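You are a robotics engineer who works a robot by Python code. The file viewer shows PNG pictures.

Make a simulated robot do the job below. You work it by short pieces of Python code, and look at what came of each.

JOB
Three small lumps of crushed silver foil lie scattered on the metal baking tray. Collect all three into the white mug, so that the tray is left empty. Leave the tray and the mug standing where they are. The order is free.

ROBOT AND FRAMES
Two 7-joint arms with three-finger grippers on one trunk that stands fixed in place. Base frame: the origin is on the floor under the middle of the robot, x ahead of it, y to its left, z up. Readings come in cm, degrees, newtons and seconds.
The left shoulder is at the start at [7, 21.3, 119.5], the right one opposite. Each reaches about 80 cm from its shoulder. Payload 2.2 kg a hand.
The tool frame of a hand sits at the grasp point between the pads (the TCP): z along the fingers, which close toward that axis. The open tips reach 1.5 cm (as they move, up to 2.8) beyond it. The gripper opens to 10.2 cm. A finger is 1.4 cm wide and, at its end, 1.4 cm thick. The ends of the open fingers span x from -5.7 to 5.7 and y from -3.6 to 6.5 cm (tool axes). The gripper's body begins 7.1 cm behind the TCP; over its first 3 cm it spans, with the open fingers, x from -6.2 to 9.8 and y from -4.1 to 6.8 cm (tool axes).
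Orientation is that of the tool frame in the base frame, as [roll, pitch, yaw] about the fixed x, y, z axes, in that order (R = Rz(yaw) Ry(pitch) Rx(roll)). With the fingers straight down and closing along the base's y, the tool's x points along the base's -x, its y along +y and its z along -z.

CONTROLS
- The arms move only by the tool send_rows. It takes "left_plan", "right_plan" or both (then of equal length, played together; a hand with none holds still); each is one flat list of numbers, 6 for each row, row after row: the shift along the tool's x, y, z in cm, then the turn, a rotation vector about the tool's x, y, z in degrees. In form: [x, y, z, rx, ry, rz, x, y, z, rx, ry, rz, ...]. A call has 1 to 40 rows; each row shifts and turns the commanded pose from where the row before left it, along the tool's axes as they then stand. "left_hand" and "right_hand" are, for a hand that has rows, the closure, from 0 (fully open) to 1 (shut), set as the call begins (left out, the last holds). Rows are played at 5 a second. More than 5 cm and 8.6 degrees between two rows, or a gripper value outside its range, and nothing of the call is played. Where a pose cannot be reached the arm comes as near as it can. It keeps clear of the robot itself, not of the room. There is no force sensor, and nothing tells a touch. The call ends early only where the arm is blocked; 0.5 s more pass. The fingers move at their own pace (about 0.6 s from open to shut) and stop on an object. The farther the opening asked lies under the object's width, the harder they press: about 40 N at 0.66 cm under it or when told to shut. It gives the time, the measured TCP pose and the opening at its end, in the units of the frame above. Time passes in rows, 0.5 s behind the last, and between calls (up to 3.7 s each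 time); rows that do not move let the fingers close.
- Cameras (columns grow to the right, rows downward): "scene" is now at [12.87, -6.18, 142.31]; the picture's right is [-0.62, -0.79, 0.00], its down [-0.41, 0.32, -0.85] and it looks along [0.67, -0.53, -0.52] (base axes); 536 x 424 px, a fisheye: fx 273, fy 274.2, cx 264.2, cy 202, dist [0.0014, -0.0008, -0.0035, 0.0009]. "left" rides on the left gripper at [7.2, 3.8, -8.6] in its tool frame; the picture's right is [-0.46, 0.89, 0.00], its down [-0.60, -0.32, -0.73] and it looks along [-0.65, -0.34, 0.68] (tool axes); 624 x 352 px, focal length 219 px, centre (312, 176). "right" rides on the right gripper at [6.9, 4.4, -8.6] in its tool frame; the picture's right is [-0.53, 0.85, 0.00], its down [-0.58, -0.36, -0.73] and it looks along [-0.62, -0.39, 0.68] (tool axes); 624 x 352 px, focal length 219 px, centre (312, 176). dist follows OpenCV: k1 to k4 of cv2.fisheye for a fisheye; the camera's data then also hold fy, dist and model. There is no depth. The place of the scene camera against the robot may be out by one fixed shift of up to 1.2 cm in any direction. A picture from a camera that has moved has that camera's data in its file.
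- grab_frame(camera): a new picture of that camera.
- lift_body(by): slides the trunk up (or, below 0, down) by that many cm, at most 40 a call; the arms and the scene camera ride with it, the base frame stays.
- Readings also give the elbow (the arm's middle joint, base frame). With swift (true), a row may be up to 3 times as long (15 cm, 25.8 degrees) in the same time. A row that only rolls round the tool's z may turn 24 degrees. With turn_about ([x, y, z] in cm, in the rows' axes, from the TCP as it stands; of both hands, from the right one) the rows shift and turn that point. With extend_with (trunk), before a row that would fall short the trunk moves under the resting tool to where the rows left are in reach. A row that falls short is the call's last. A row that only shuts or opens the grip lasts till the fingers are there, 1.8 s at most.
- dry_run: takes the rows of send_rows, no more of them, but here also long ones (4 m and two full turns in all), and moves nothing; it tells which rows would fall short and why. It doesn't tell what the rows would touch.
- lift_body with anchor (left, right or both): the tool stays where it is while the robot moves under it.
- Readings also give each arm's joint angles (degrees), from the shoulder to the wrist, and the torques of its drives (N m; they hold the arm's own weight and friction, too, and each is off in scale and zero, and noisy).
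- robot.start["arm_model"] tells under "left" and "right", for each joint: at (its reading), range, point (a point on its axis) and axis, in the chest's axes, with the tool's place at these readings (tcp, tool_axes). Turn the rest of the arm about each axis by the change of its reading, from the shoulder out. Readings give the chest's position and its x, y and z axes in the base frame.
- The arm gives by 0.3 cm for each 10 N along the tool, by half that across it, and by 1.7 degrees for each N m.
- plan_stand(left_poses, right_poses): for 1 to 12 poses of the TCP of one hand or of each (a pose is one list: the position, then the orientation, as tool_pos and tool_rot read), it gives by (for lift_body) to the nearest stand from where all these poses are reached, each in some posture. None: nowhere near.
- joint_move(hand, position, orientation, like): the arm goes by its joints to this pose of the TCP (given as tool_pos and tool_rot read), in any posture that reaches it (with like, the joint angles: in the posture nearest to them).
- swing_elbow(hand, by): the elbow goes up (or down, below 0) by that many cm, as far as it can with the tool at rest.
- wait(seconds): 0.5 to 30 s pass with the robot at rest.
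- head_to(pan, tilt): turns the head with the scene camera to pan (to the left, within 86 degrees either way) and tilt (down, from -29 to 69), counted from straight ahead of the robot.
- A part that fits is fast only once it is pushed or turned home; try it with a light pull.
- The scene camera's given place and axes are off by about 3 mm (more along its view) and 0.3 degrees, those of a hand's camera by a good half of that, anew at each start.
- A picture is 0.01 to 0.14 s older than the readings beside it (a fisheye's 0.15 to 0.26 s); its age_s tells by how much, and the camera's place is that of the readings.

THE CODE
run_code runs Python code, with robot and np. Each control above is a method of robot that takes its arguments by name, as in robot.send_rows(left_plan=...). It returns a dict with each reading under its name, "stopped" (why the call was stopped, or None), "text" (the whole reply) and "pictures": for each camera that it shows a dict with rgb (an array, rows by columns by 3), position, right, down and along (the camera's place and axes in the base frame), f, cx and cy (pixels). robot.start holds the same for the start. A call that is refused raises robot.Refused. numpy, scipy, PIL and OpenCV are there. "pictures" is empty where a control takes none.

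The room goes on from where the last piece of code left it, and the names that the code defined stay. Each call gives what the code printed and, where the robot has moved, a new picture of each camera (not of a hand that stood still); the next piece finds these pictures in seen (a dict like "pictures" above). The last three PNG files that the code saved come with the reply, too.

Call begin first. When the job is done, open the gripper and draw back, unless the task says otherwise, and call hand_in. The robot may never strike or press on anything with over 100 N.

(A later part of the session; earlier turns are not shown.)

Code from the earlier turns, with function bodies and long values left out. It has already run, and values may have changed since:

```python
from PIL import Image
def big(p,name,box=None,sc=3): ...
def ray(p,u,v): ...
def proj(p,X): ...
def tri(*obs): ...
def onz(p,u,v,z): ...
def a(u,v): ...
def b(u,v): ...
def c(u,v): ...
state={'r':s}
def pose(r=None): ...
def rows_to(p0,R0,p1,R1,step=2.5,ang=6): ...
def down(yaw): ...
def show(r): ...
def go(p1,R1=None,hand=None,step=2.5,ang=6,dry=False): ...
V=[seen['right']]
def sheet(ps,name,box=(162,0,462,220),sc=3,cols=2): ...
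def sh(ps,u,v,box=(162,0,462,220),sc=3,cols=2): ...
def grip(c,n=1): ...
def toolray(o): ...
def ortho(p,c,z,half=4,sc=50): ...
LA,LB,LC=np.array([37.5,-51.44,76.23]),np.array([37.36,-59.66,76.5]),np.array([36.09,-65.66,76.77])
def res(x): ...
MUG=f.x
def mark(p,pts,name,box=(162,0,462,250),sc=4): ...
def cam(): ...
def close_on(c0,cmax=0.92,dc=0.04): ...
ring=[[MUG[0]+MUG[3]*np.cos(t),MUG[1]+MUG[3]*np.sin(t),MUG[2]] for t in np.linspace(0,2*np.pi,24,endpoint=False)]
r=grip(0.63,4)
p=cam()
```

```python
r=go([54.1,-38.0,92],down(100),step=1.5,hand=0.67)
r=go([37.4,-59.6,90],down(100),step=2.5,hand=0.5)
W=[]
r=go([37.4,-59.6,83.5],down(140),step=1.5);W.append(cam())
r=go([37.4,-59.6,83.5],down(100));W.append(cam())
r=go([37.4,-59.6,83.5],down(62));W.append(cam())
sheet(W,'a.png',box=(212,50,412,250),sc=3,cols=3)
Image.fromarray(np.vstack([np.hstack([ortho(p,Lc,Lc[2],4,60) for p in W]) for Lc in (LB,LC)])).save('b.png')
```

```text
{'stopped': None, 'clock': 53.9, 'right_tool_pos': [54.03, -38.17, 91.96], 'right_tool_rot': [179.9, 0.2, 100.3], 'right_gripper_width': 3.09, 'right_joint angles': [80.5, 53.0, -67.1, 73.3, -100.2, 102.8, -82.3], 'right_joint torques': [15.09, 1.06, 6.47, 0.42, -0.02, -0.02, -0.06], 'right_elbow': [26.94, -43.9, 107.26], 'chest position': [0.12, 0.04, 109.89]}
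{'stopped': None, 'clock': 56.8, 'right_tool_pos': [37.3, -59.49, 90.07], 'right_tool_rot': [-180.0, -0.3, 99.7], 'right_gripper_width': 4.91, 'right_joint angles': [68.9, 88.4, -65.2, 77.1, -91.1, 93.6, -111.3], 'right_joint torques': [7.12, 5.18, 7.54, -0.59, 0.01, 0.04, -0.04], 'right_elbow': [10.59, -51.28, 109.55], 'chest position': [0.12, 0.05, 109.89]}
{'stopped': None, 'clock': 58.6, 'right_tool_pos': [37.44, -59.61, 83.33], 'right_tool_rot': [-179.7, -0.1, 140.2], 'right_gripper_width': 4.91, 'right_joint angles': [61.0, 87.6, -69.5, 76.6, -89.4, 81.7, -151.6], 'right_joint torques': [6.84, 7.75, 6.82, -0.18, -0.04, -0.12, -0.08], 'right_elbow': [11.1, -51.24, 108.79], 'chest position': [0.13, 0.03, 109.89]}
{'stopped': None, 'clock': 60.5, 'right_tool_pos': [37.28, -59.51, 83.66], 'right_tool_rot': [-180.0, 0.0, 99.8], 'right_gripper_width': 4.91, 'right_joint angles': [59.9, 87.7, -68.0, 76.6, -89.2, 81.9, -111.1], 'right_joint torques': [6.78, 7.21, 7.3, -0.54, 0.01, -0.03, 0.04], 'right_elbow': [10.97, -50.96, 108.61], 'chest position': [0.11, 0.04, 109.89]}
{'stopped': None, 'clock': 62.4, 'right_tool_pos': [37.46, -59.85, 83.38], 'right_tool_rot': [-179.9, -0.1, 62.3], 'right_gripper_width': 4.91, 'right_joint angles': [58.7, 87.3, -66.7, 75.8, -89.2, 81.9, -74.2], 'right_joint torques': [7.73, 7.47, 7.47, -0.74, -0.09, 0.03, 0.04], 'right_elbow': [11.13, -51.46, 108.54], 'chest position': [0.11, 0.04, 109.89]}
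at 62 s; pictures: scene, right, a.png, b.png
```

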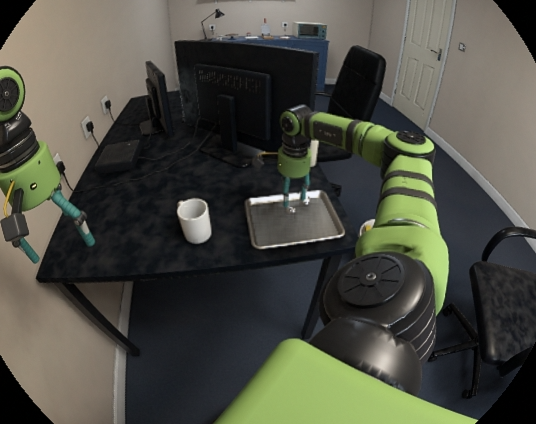

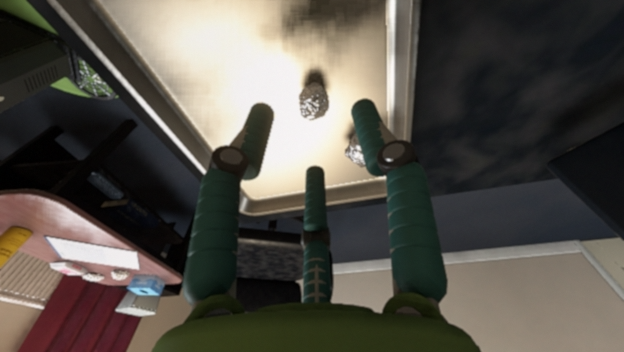

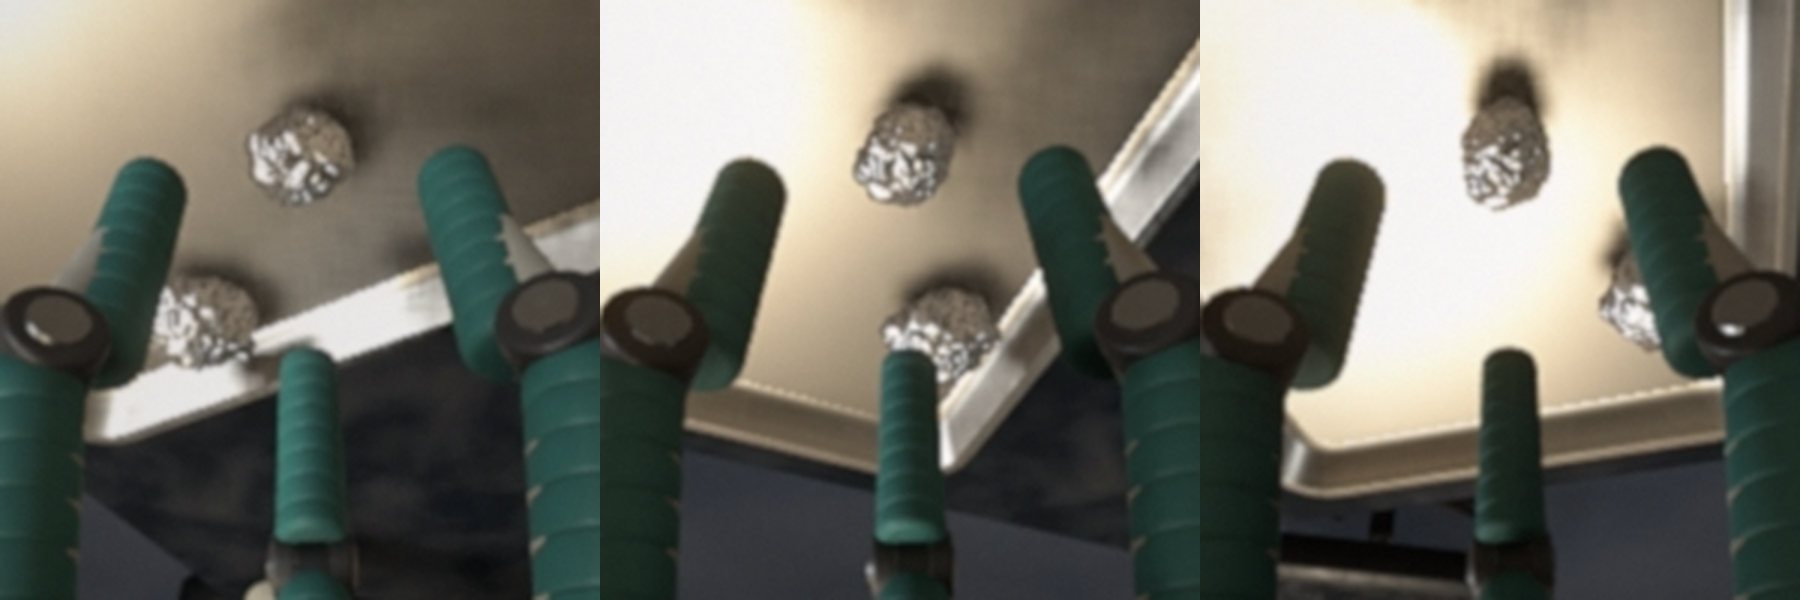

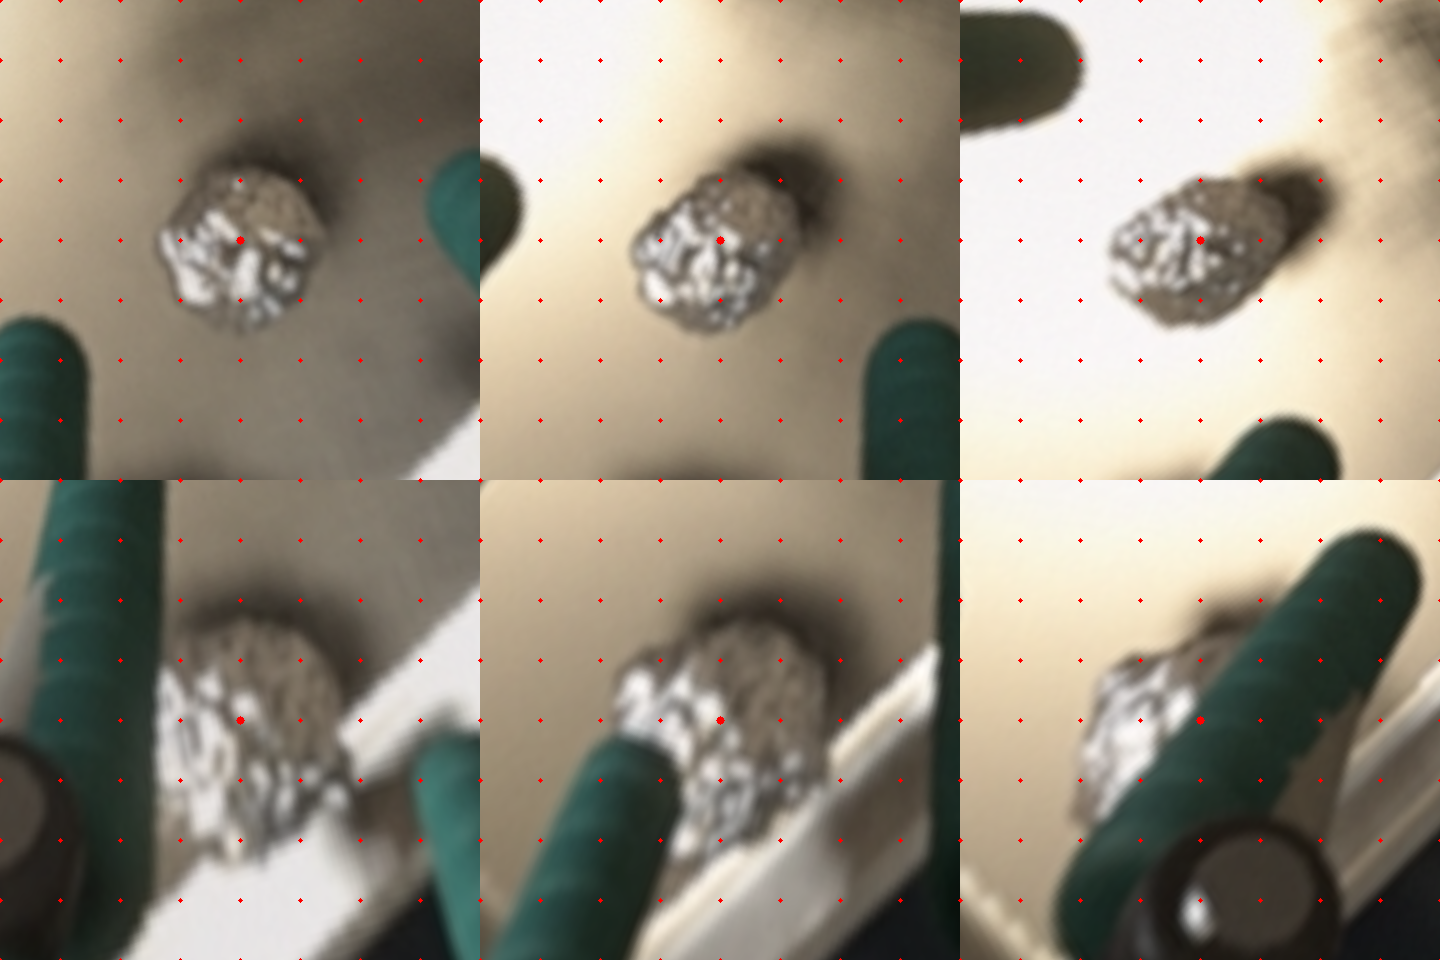

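```python
r=go([37.33,-59.72,80.2],down(70),step=1.2,hand=0.55)
r=go([37.33,-59.72,78.3],down(70),step=0.6)
p=cam();mark(p,[LB,LC],'a.png',sc=3)
cB=close_on(0.68)
p=cam();mark(p,[LB,LC],'b.png',sc=3)
```

```text
{'stopped': None, 'clock': 63.4, 'right_tool_pos': [37.2, -59.52, 80.15], 'right_tool_rot': [179.7, 0.2, 69.8], 'right_gripper_width': 4.31, 'right_joint angles': [55.1, 86.9, -69.0, 76.2, -88.6, 75.9, -80.8], 'right_joint torques': [6.96, 9.36, 6.91, -0.59, 0.02, -0.17, -0.05], 'right_elbow': [11.07, -51.49, 108.1], 'chest position': [0.12, 0.03, 109.89]}
{'stopped': None, 'clock': 64.7, 'right_tool_pos': [37.45, -59.69, 78.49], 'right_tool_rot': [-179.9, -0.1, 70.2], 'right_gripper_width': 4.31, 'right_joint angles': [53.7, 84.9, -69.7, 73.2, -88.2, 74.0, -82.7], 'right_joint torques': [7.36, 8.47, 7.08, -0.83, 0.03, -0.15, -0.03], 'right_elbow': [11.88, -51.12, 107.28], 'chest position': [0.12, 0.03, 109.89]}
0.68 ask 3.08 w 3.03 [37.45, -59.69, 78.48] [7.44, 8.75, 6.68]
0.72 ask 2.68 w 2.64 [37.45, -59.69, 78.48] [7.69, 9.02, 6.77]
0.76 ask 2.28 w 2.25 [37.45, -59.69, 78.48] [7.48, 9.08, 6.82]
0.8 ask 1.88 w 2.13 [37.45, -59.69, 78.48] [7.5, 9.15, 6.92]
0.84 ask 1.48 w 2.08 [37.45, -59.69, 78.48] [7.72, 9.11, 6.89]
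at 69 s; pictures: scene, right, a.png, b.png
```

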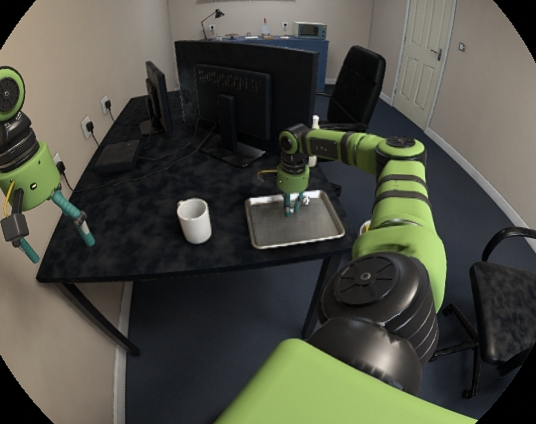

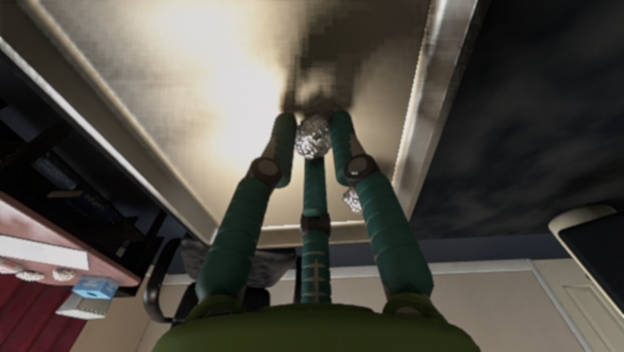

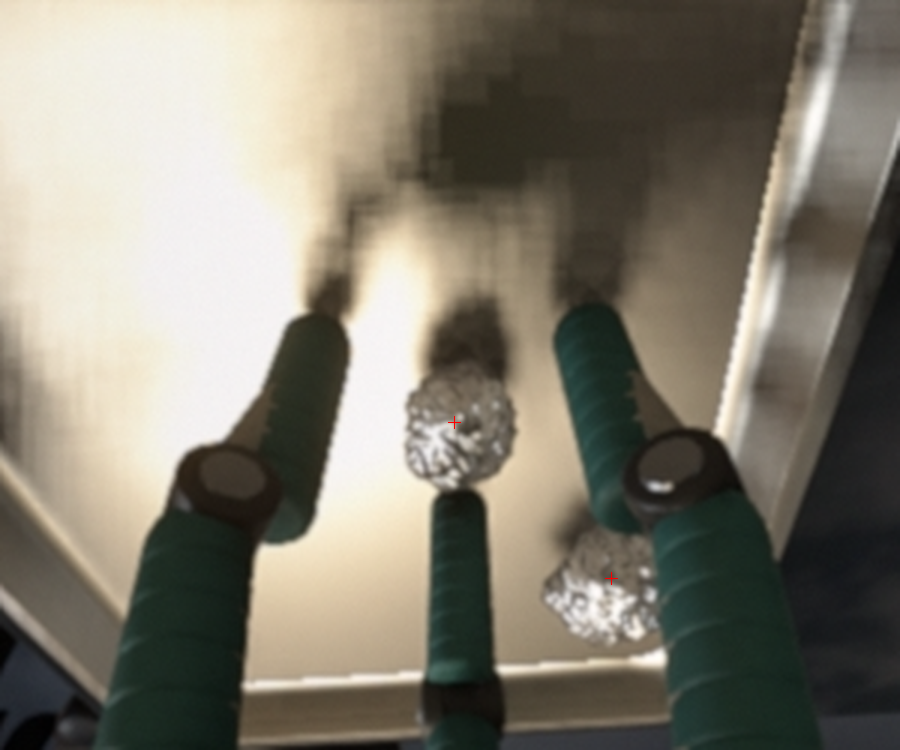

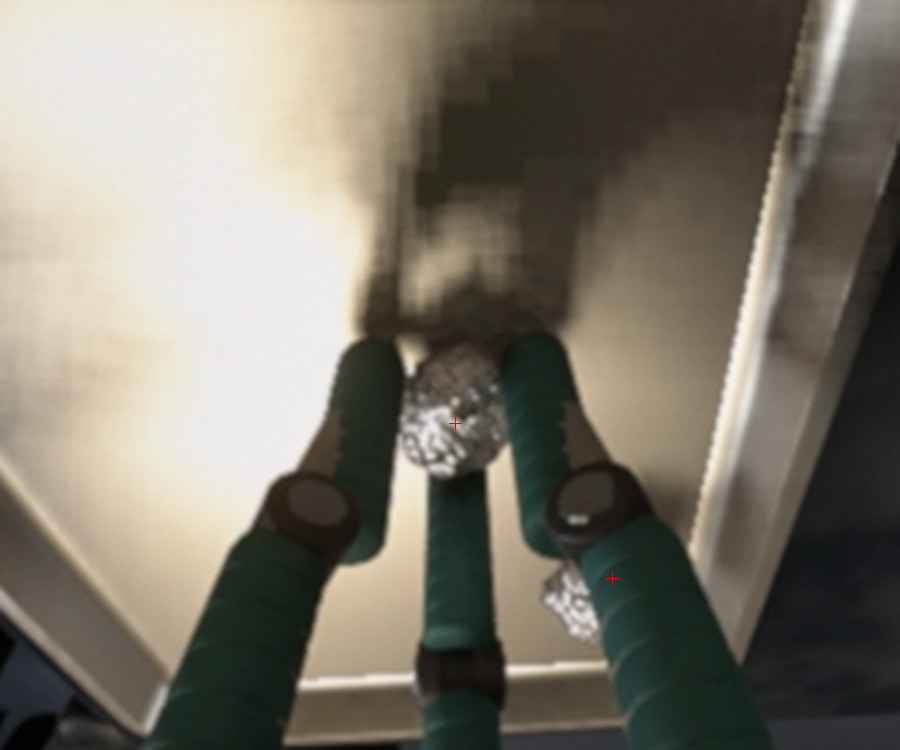

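```python
r=go([37.4,-59.7,82],step=1.0)
r=go([37.4,-59.7,92],step=2.0)
if r['right_gripper_width']>1.8:
    r=go([54.05,-38.07,92],down(100),step=2.0)
    r=go([54.05,-38.07,88.2],down(100),step=1.0)
    p=cam();mark(p,ring,'a.png',sc=3)
```

```text
{'stopped': None, 'clock': 69.9, 'right_tool_pos': [37.41, -59.83, 82.02], 'right_tool_rot': [-179.9, -0.1, 70.2], 'right_gripper_width': 2.24, 'right_joint angles': [56.4, 86.9, -67.0, 75.3, -88.9, 79.5, -82.2], 'right_joint torques': [8.07, 8.81, 7.33, -0.64, -0.02, 0.02, -0.06], 'right_elbow': [11.24, -51.1, 108.28], 'chest position': [0.1, 0.05, 109.89]}
{'stopped': None, 'clock': 71.8, 'right_tool_pos': [37.32, -59.59, 92.02], 'right_tool_rot': [-179.9, -0.1, 70.2], 'right_gripper_width': 1.38, 'right_joint angles': [65.3, 87.9, -57.3, 76.9, -92.6, 97.6, -81.6], 'right_joint torques': [7.97, 5.88, 7.21, -0.21, -0.02, 0.03, -0.06], 'right_elbow': [10.66, -51.48, 110.05], 'chest position': [0.1, 0.05, 109.89]}
at 72 s; pictures: scene, right
```

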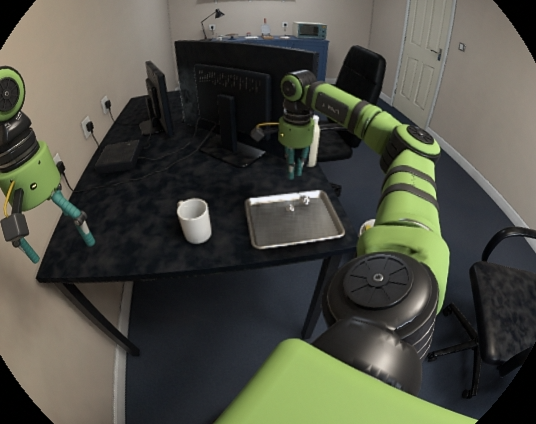

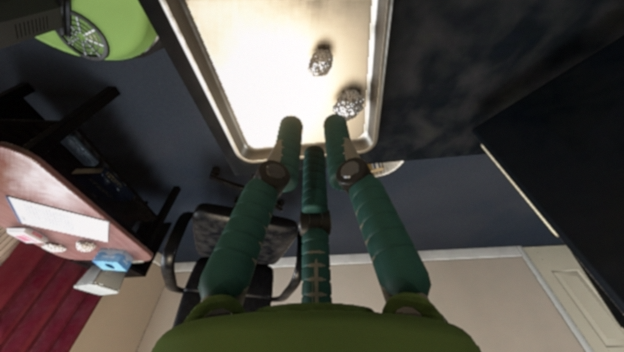

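```python
W=[]
r=go([37.4,-59.6,83.5],down(62),step=1.5,hand=0.3);W.append(cam())
r=go([37.4,-59.6,83.5],down(100));W.append(cam())
r=go([37.4,-59.6,83.5],down(140));W.append(cam())
r=go([39,-57,83.5],down(165));W.append(cam())
sheet(W,'a.png',box=(212,50,412,250),sc=4,cols=2)
```

```text
{'stopped': None, 'clock': 74.4, 'right_tool_pos': [37.69, -59.54, 83.38], 'right_tool_rot': [-180.0, 0.2, 61.9], 'right_gripper_width': 6.9, 'right_joint angles': [55.7, 87.2, -63.6, 76.3, -89.8, 82.0, -73.0], 'right_joint torques': [7.06, 9.14, 7.03, -0.35, 0.14, -0.05, 0.02], 'right_elbow': [11.25, -51.37, 108.97], 'chest position': [0.11, 0.04, 109.89]}
{'stopped': None, 'clock': 76.3, 'right_tool_pos': [37.24, -59.67, 83.49], 'right_tool_rot': [180.0, 0.0, 99.8], 'right_gripper_width': 6.9, 'right_joint angles': [54.5, 87.9, -62.5, 76.5, -89.3, 81.9, -111.5], 'right_joint torques': [7.21, 8.45, 7.17, -0.68, 0.02, 0.03, -0.06], 'right_elbow': [10.9, -51.64, 109.02], 'chest position': [0.11, 0.04, 109.89]}
{'stopped': None, 'clock': 78.2, 'right_tool_pos': [37.53, -59.69, 83.68], 'right_tool_rot': [179.9, 0.1, 140.0], 'right_gripper_width': 6.9, 'right_joint angles': [53.6, 87.3, -61.1, 76.1, -89.7, 82.2, -151.7], 'right_joint torques': [7.52, 8.5, 7.12, -0.57, 0.05, 0.03, -0.08], 'right_elbow': [10.9, -51.27, 108.55], 'chest position': [0.12, 0.04, 109.89]}
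{'stopped': None, 'clock': 79.7, 'right_tool_pos': [38.75, -57.08, 83.39], 'right_tool_rot': [180.0, 0.1, 165.1], 'right_gripper_width': 6.9, 'right_joint angles': [53.4, 86.0, -60.3, 80.5, -91.2, 82.8, -171.2], 'right_joint torques': [7.52, 8.13, 7.54, 0.0, 0.01, 0.06, -0.07], 'right_elbow': [11.62, -51.05, 108.44], 'chest position': [0.12, 0.04, 109.89]}
at 80 s; pictures: scene, right, a.png
```

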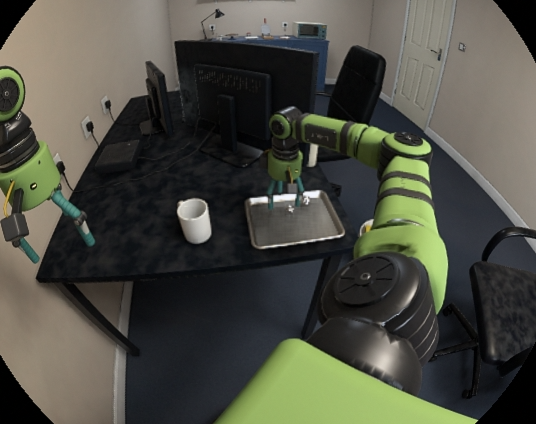

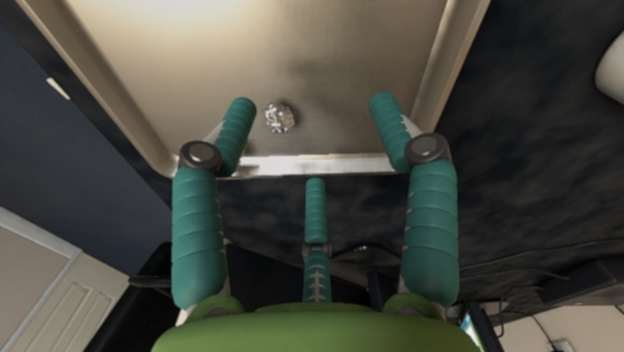

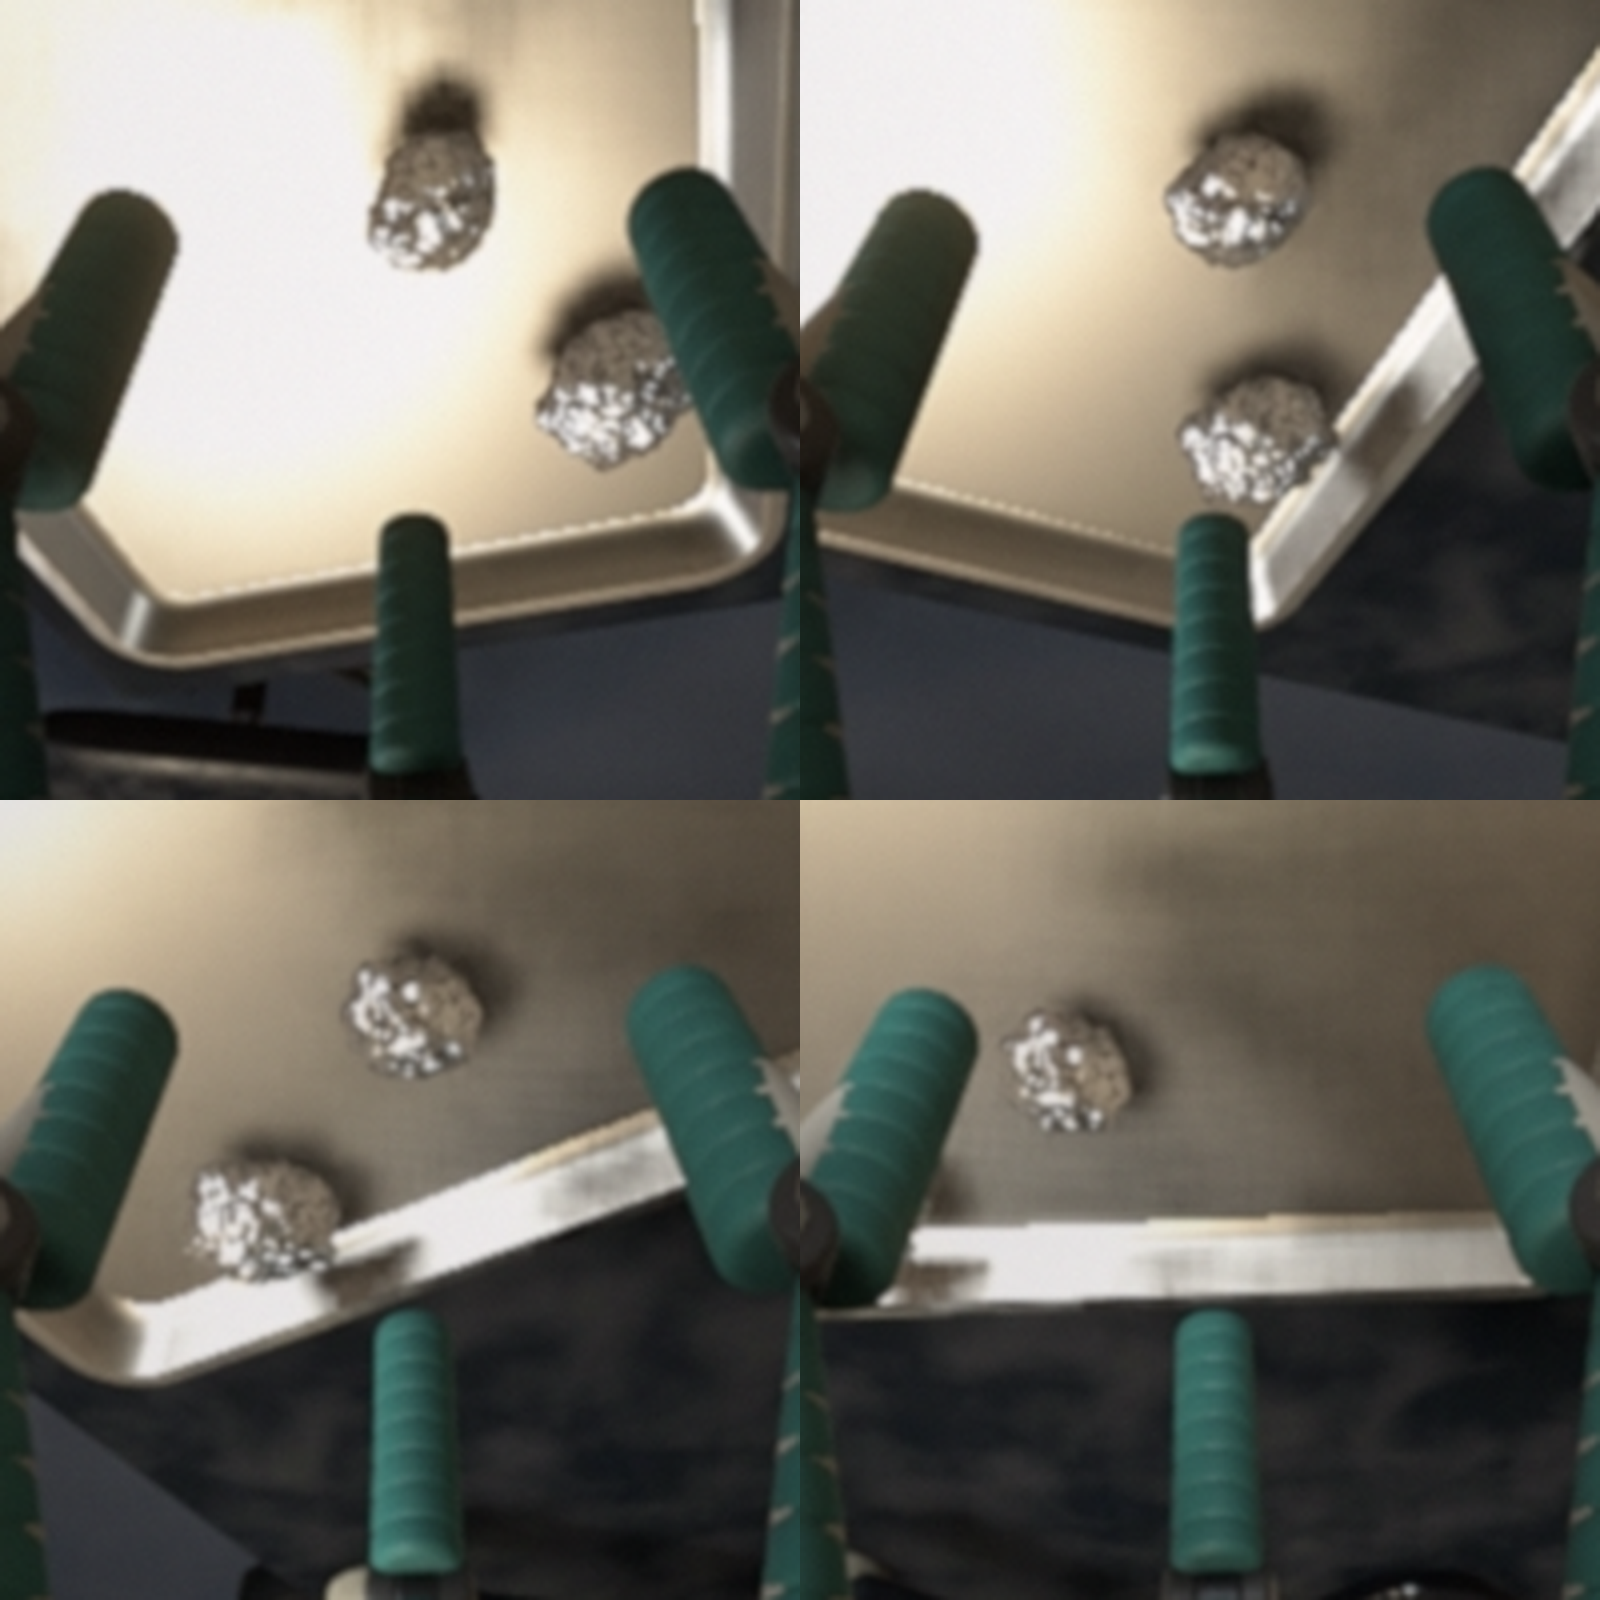

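```python
bx=dict(box=(212,50,412,250),sc=4,cols=2)
LB,e=tri(sh(W,432,200,**bx),sh(W,1238,200,**bx),sh(W,415,1015,**bx),sh(W,1068,1068,**bx));print(LB,e)
print(tri(sh(W,1257,440,**bx),sh(W,265,1218,**bx),sh(W,615,388,**bx),sh(V,1343,397),sh(V,352,1094),sh(V,1458,1107)))
print('corner',tri(sh(W,708,500,**bx),sh(W,130,1300,**bx),sh(V,232,1120),sh(V,1487,1178)))
for z in (74.8,75.1,75.4):
    print(z,[round(float((lambda X:(X[0]-X[1]))(onz(*sh(W,*q,**bx),z))),2) for q in [(698,100),(702,420),(1500,180),(1350,410),(620,1125),(380,1230),(1000,1223),(1400,1212)]])
Image.fromarray(np.vstack([np.hstack([ortho(p,Lc,Lc[2],3,70) for p in W]) for Lc in (LB,LC)])).save('b.png')
```

```text
[ 37.83 -60.02  76.39] [0.07, 0.06, 0.04, 0.07]
(array([ 36.11, -65.75,  76.71]), [0.11, 0.06, 0.1, 0.09, 0.04, 0.14])
corner (array([ 33.44, -71.69,  75.04]), [0.2, 0.37, 0.19, 0.32])
74.8 [105.29, 105.11, 105.4, 105.75, 105.74, 106.19, 105.52, 105.58]
75.1 [105.2, 105.02, 105.18, 105.51, 105.41, 105.85, 105.15, 105.21]
75.4 [105.11, 104.93, 104.96, 105.29, 105.09, 105.52, 104.78, 104.84]
at 80 s; pictures: b.png
```

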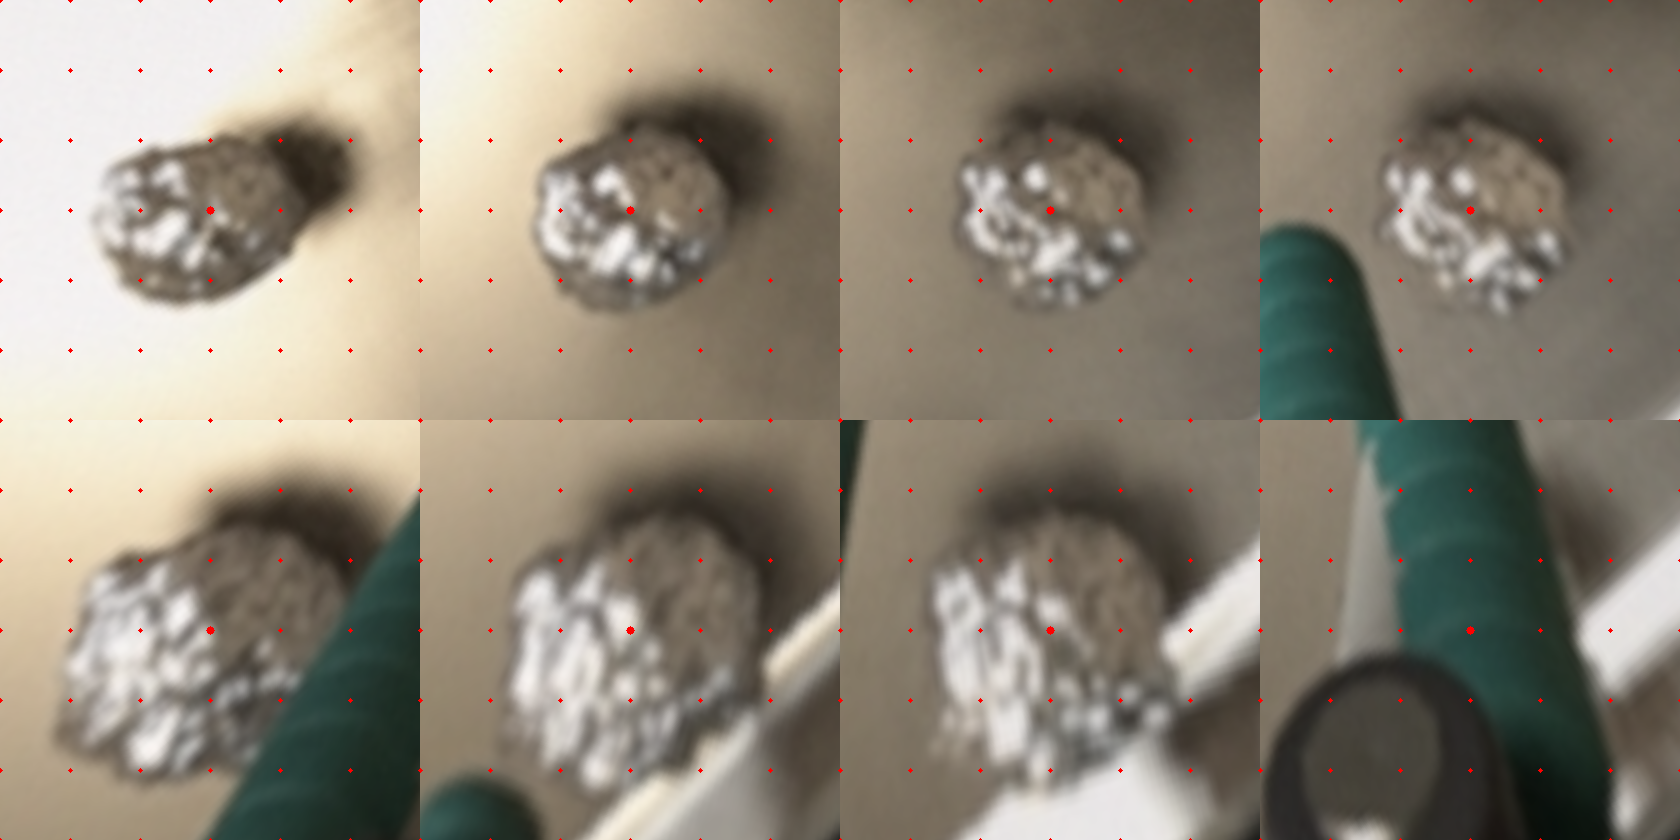

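```python
r=go([37.8,-60.05,83.5],down(60),hand=0.57)
r=go([37.8,-60.05,80.2],down(60),step=1.2)
r=go([37.8,-60.05,78.6],down(60),step=0.6)
def nudge(d,n=1):
    p0,R0=pose()
    row=list(map(float,R0.inv().apply(np.array(d,float)/n)))+[0.,0.,0.]
    r=robot.send_rows(right_plan=row*n);state['r']=r
    print(r['stopped'],r['right_tool_pos'],r['right_tool_rot'],r['right_gripper_width'],r['right_joint torques']);return r
for i in range(5):
    r=nudge([0,0,-0.1])
    if r['right_joint torques'][2]<5.6:break
p=cam();mark(p,[LB,LC],'a.png',box=(232,60,392,220),sc=6)
```

```text
{'stopped': None, 'clock': 83.7, 'right_tool_pos': [37.86, -60.04, 83.66], 'right_tool_rot': [180.0, -0.1, 60.1], 'right_gripper_width': 4.2, 'right_joint angles': [51.1, 86.0, -57.3, 74.1, -90.6, 83.3, -72.7], 'right_joint torques': [6.99, 9.39, 7.19, -0.6, 0.09, -0.1, -0.01], 'right_elbow': [11.62, -51.05, 108.44], 'chest position': [0.11, 0.04, 109.89]}
{'stopped': None, 'clock': 84.7, 'right_tool_pos': [37.81, -60.0, 80.09], 'right_tool_rot': [180.0, -0.1, 60.2], 'right_gripper_width': 4.2, 'right_joint angles': [47.6, 84.6, -59.3, 72.8, -90.0, 77.9, -73.0], 'right_joint torques': [7.07, 9.79, 6.61, -0.93, 0.07, -0.2, -0.08], 'right_elbow': [12.1, -51.03, 107.27], 'chest position': [0.11, 0.03, 109.89]}
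{'stopped': None, 'clock': 85.7, 'right_tool_pos': [37.73, -60.04, 78.62], 'right_tool_rot': [-179.9, 0.3, 59.7], 'right_gripper_width': 4.2, 'right_joint angles': [46.3, 83.5, -60.1, 71.6, -90.3, 76.1, -72.6], 'right_joint torques': [7.31, 10.33, 6.47, -0.67, 0.03, -0.15, 0.01], 'right_elbow': [12.07, -50.97, 106.92], 'chest position': [0.12, 0.03, 109.89]}
None [37.73, -59.97, 78.43] [-179.9, 0.3, 59.7] 4.2 [7.31, 11.01, 6.78, -0.39, 0.12, -0.16, -0.01]
None [37.81, -60.0, 78.45] [-179.8, 0.4, 59.5] 4.2 [7.36, 10.04, 6.52, -0.75, 0.01, -0.16, -0.01]
None [37.81, -60.0, 78.42] [-179.8, 0.4, 59.5] 4.2 [7.21, 10.01, 6.7, -0.71, 0.06, -0.19, -0.06]
None [37.82, -60.04, 78.28] [-179.8, 0.4, 59.5] 4.2 [7.13, 10.0, 6.38, -0.82, 0.06, -0.14, -0.07]
None [37.7, -60.02, 78.15] [-179.7, 0.4, 59.6] 4.2 [7.24, 11.09, 6.4, -1.02, 0.12, -0.13, -0.08]
at 88 s; pictures: scene, right, a.png
```

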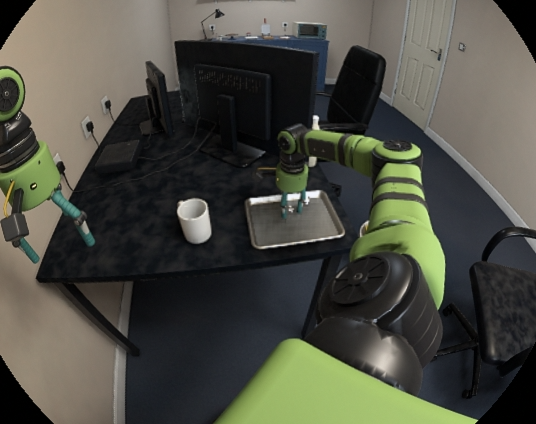

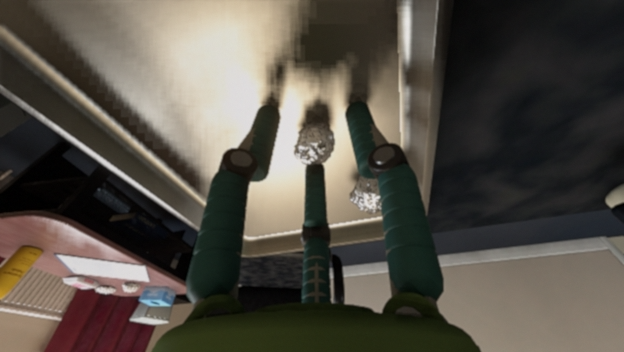

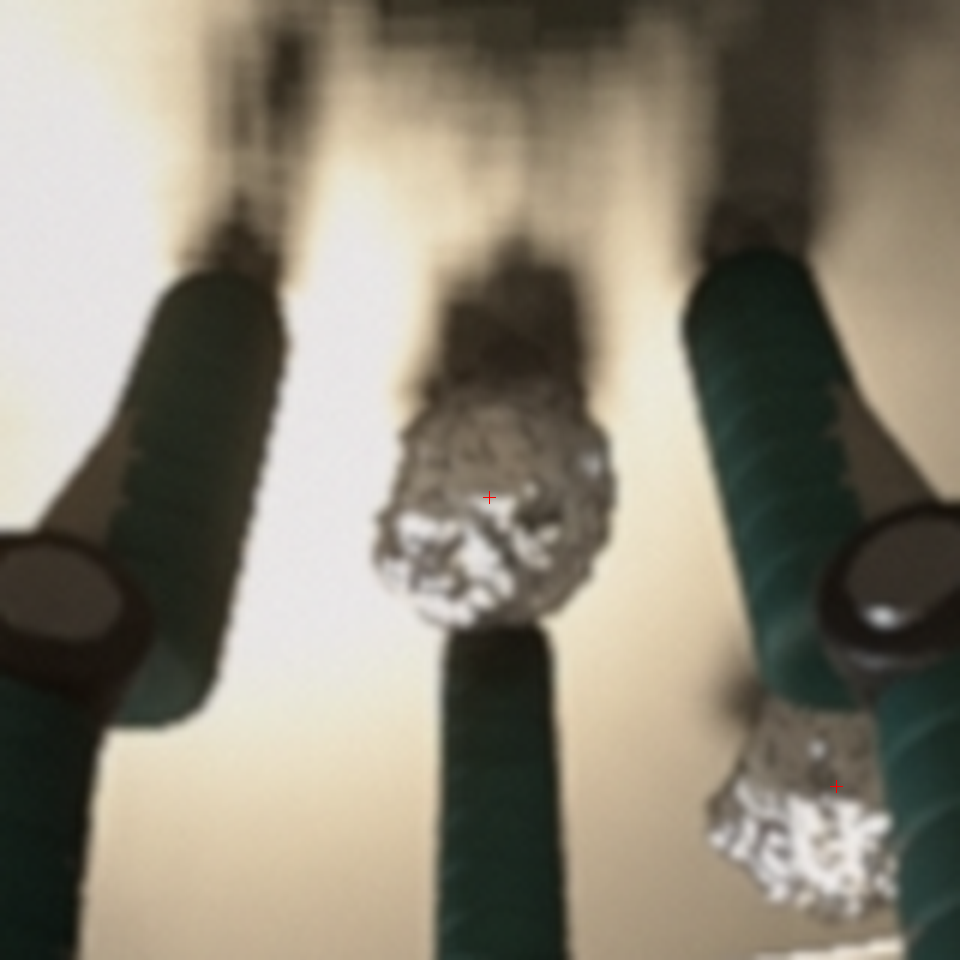

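```python
for i in range(4):
    r=nudge([0,0,-0.1])
    if r['right_joint torques'][2]<5.7:break
p=cam();mark(p,[LB,LC],'a.png',box=(232,60,392,220),sc=6)
```

```text
None [37.67, -60.04, 78.11] [-179.8, 0.4, 59.5] 4.2 [6.13, 9.25, 5.86, -0.9, 0.05, -0.18, -0.05]
None [37.67, -60.04, 78.11] [-179.8, 0.3, 59.5] 4.2 [5.97, 9.59, 5.5, -0.58, 0.12, -0.25, -0.03]
at 89 s; pictures: scene, a.png
```

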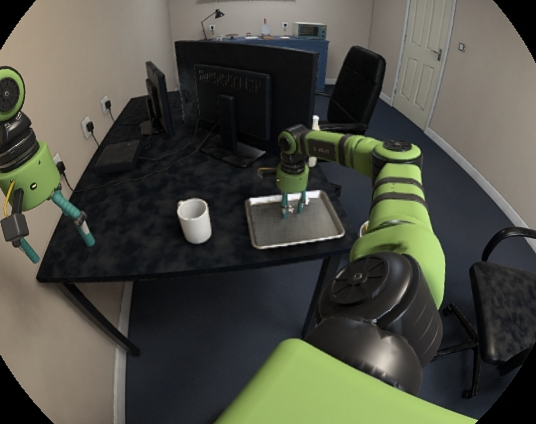

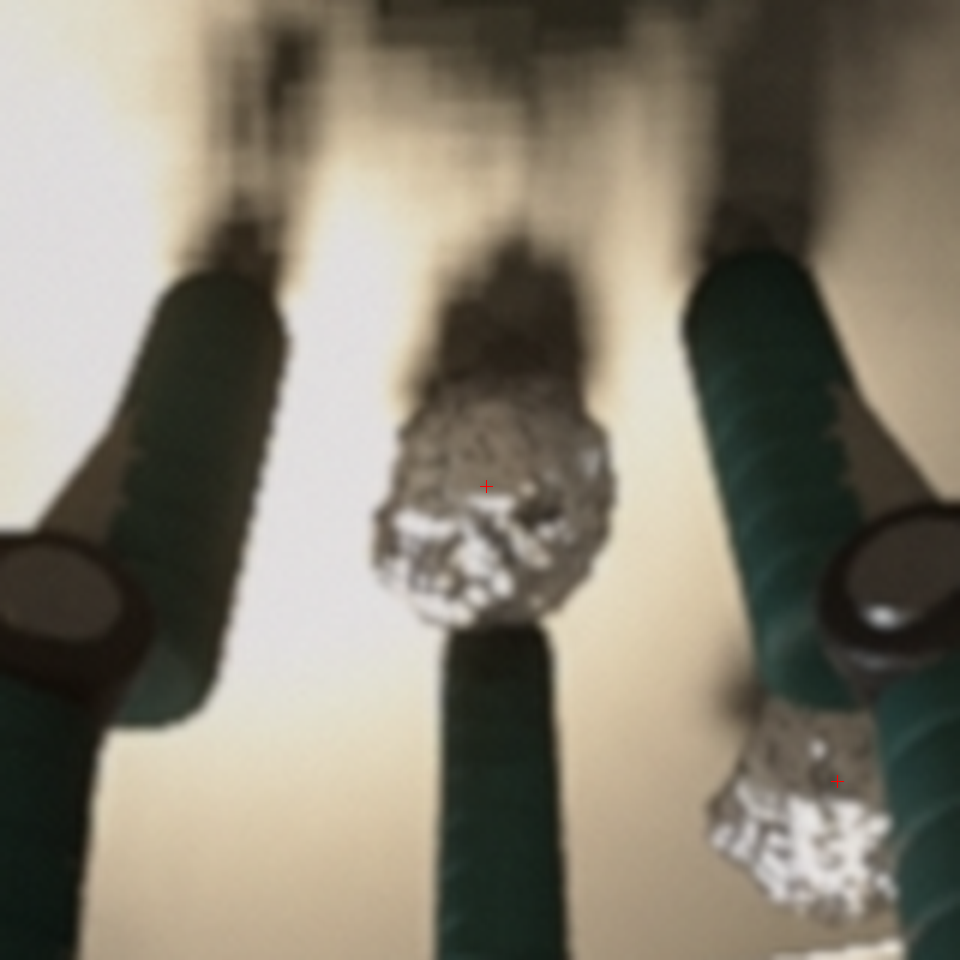

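```python
r=nudge([0,0,0.25])
for c_ in (0.66,0.72,0.76,0.80):
    r=grip(c_,2);print(c_,r['right_gripper_width'],r['right_tool_pos'],r['right_joint torques'][:3])
G=[cam()]
r=nudge([0,0,1.5],3);G.append(cam())
r=robot.wait(seconds=2);print(r['right_gripper_width']);G.append(cam())
sheet(G,'a.png',box=(252,80,372,200),sc=5,cols=3)
```

```text
None [37.73, -59.97, 78.12] [-179.7, 0.4, 59.6] 4.2 [8.21, 10.12, 6.54, -0.7, 0.03, -0.15, -0.02]
0.66 3.29 [37.87, -59.98, 78.11] [7.45, 11.14, 6.72]
0.72 2.61 [37.86, -59.98, 78.12] [8.13, 10.31, 6.61]
0.76 2.24 [37.86, -59.97, 78.13] [7.89, 10.71, 6.71]
0.8 2.18 [37.86, -59.97, 78.13] [7.84, 10.62, 6.82]
None [37.61, -60.12, 79.74] [-179.7, 0.4, 59.6] 2.18 [8.32, 10.65, 7.22, -0.39, 0.04, 0.04, -0.01]
2.18
at 96 s; pictures: scene, right, a.png
```

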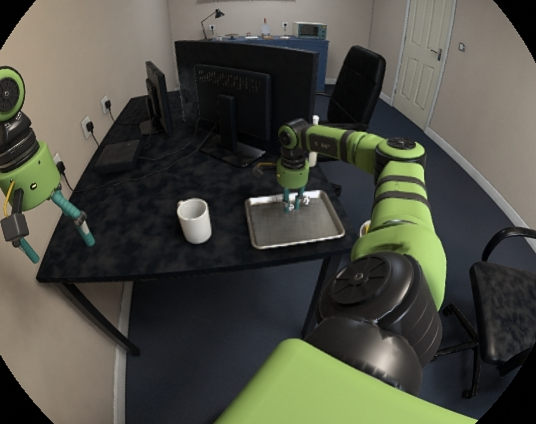

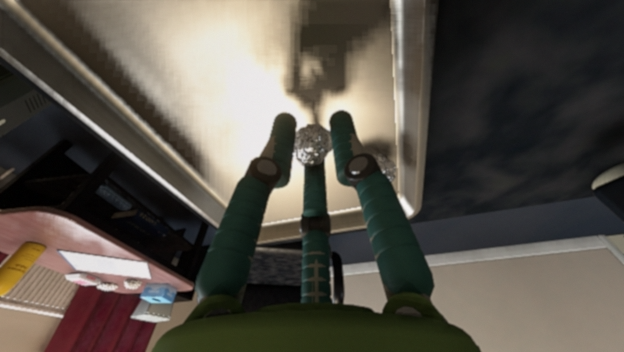

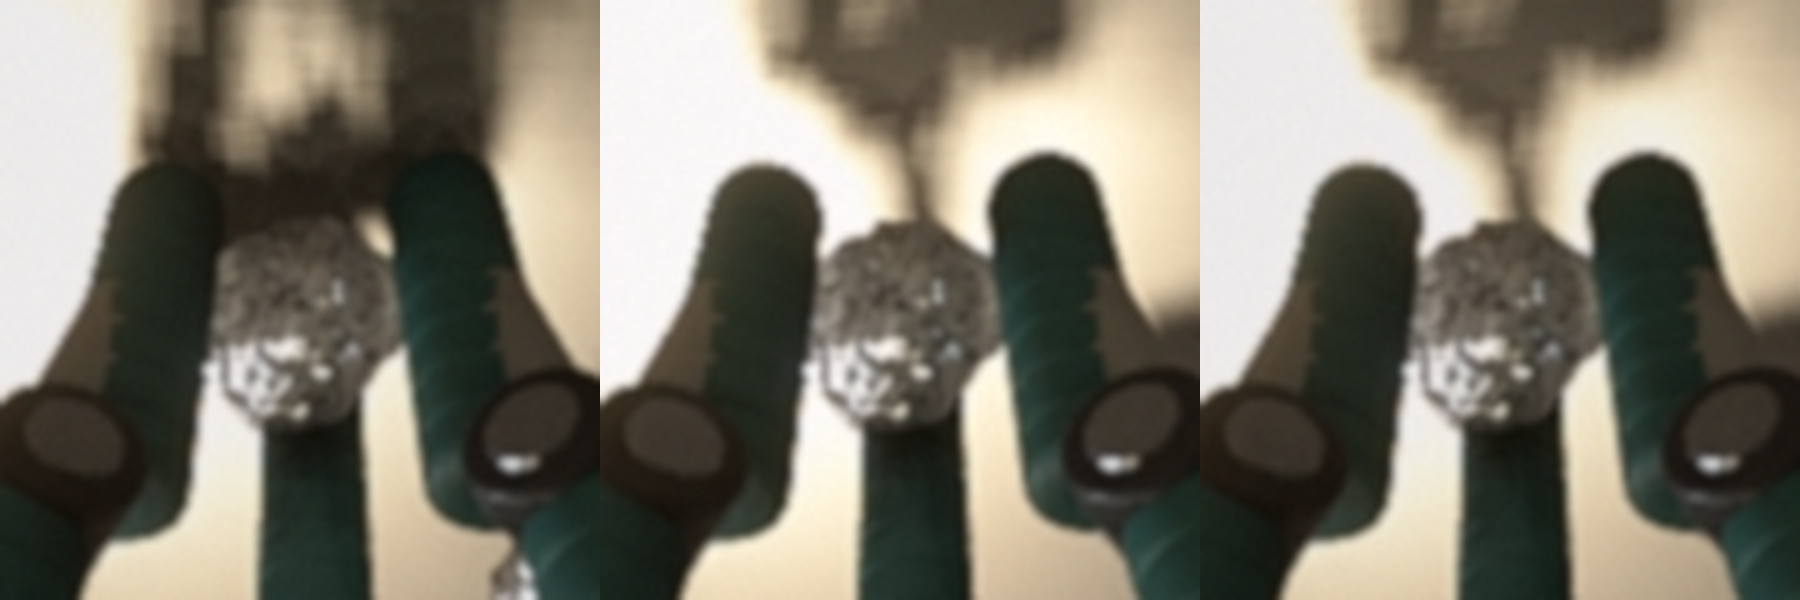

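```python
def held(w): return abs(state['r']['right_gripper_width']-w)<0.08
r=go([38.5,-58.5,84],step=1.0)
if held(2.18): r=go([42,-52,90.5],down(75),step=1.5)
if held(2.18): r=go([54.05,-38.07,90.5],down(100),step=2.0)
if held(2.18):
    r=go([54.05,-38.07,88],down(100),step=1.0)
    p=cam();mark(p,ring,'a.png',sc=3)
```

```text
{'stopped': None, 'clock': 98.0, 'right_tool_pos': [38.69, -58.44, 83.84], 'right_tool_rot': [-179.7, 0.4, 59.6], 'right_gripper_width': 2.18, 'right_joint angles': [51.1, 85.0, -55.9, 76.8, -92.3, 85.1, -68.6], 'right_joint torques': [8.41, 9.38, 7.06, -0.19, 0.1, 0.01, -0.07], 'right_elbow': [11.96, -51.2, 107.95], 'chest position': [0.02, 0.12, 109.8]}
{'stopped': None, 'clock': 100.2, 'right_tool_pos': [41.76, -51.91, 90.58], 'right_tool_rot': [179.8, -0.2, 75.0], 'right_gripper_width': 2.18, 'right_joint angles': [59.7, 80.4, -50.3, 85.7, -95.5, 99.0, -72.0], 'right_joint torques': [8.73, 7.48, 7.34, 1.01, 0.12, -0.13, 0.02], 'right_elbow': [13.98, -50.9, 107.62], 'chest position': [0.01, 0.12, 109.8]}
{'stopped': None, 'clock': 102.7, 'right_tool_pos': [54.2, -38.11, 90.48], 'right_tool_rot': [-180.0, 0.2, 99.8], 'right_gripper_width': 2.18, 'right_joint angles': [72.4, 50.4, -55.4, 72.6, -107.7, 106.0, -83.7], 'right_joint torques': [14.35, 3.4, 6.81, 1.69, 0.11, -0.16, -0.01], 'right_elbow': [27.43, -43.07, 104.85], 'chest position': [0.0, 0.11, 109.8]}
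{'stopped': None, 'clock': 103.8, 'right_tool_pos': [54.2, -38.23, 88.03], 'right_tool_rot': [-179.7, -0.3, 100.3], 'right_gripper_width': 2.18, 'right_joint angles': [69.6, 50.5, -55.9, 72.4, -107.7, 103.0, -84.3], 'right_joint torques': [14.56, 3.4, 6.47, 1.73, 0.09, -0.14, -0.07], 'right_elbow': [27.5, -43.25, 104.08], 'chest position': [0.02, 0.12, 109.8]}
at 104 s; pictures: scene, right, a.png
```

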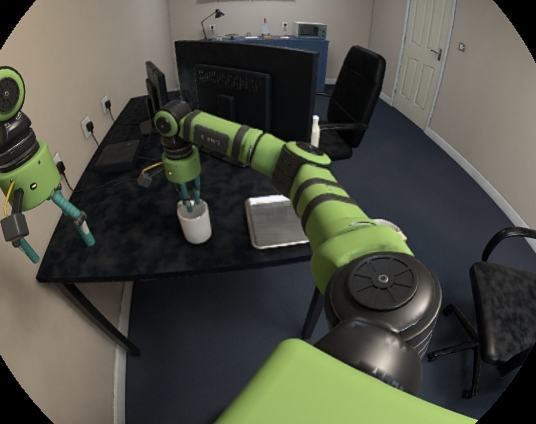

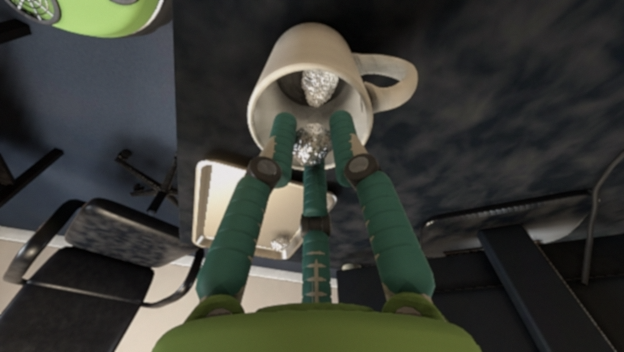

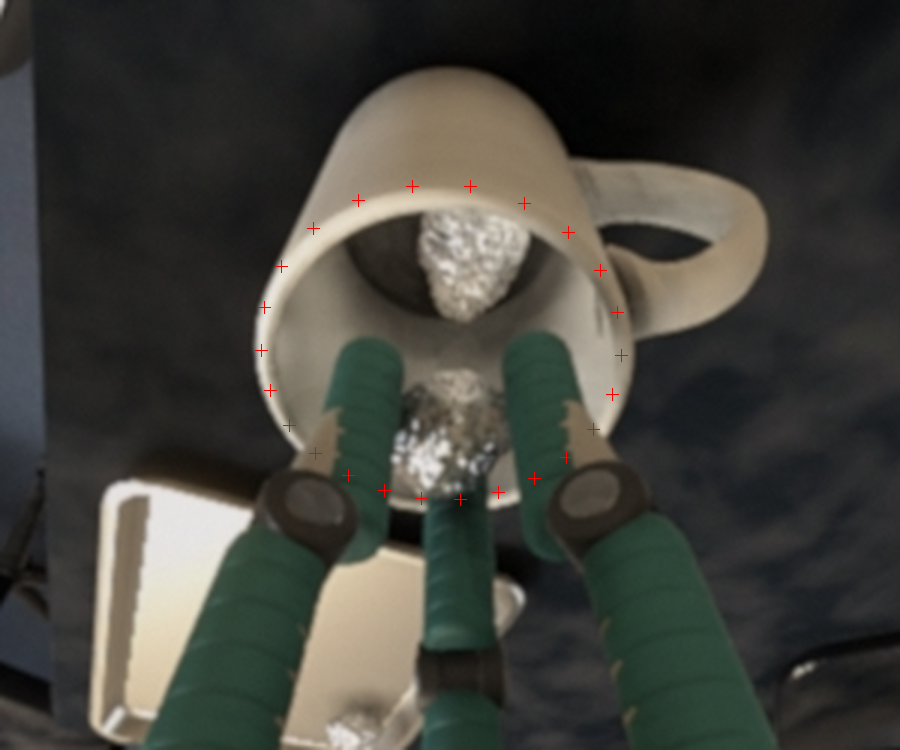

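```python
r=go([54.05,-38.1,85.1],down(100),step=0.7)
r=grip(0.70,4);show(r)
G=[cam()]
r=go([54.05,-38.1,92],down(100),step=1.5)
r=go([52,-42.5,95],down(100),step=2,hand=0.3);G.append(cam())
sheet(G,'a.png',box=(212,0,412,200),sc=4,cols=2)
```

```text
{'stopped': None, 'clock': 105.3, 'right_tool_pos': [53.92, -37.99, 85.1], 'right_tool_rot': [180.0, 0.1, 99.9], 'right_gripper_width': 2.18, 'right_joint angles': [66.3, 50.9, -56.7, 73.2, -108.6, 99.2, -83.4], 'right_joint torques': [14.11, 3.15, 6.32, 1.65, 0.01, -0.16, -0.05], 'right_elbow': [26.95, -43.15, 102.94], 'chest position': [0.01, 0.13, 109.8]}
{'stopped': None, 'clock': 106.4, 'right_tool_pos': [53.92, -37.99, 85.09], 'right_tool_rot': [179.6, -0.1, 100.0], 'right_gripper_width': 2.82, 'right_joint angles': [66.0, 51.2, -56.4, 73.7, -108.4, 98.8, -83.4], 'right_joint torques': [14.93, 3.85, 6.48, 1.59, 0.09, -0.08, -0.03], 'right_elbow': [26.58, -43.07, 102.65], 'chest position': [0.01, 0.13, 109.8]}
{'stopped': None, 'clock': 108.7, 'right_tool_pos': [54.02, -38.2, 91.99], 'right_tool_rot': [-179.9, 0.2, 99.9], 'right_gripper_width': 2.82, 'right_joint angles': [76.1, 51.2, -58.6, 72.9, -105.0, 106.6, -82.9], 'right_joint torques': [15.21, 2.36, 6.3, 1.05, 0.16, -0.01, -0.07], 'right_elbow': [27.51, -43.42, 106.21], 'chest position': [-0.09, 0.02, 109.62]}
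{'stopped': None, 'clock': 109.9, 'right_tool_pos': [52.01, -42.51, 94.92], 'right_tool_rot': [-179.8, 0.1, 99.9], 'right_gripper_width': 6.93, 'right_joint angles': [81.6, 57.3, -62.1, 72.5, -101.1, 108.4, -87.6], 'right_joint torques': [13.81, 1.77, 6.49, 0.63, -0.07, -0.08, -0.07], 'right_elbow': [25.28, -45.28, 108.15], 'chest position': [0.03, 0.03, 109.39]}
at 110 s; pictures: scene, right, a.png
```

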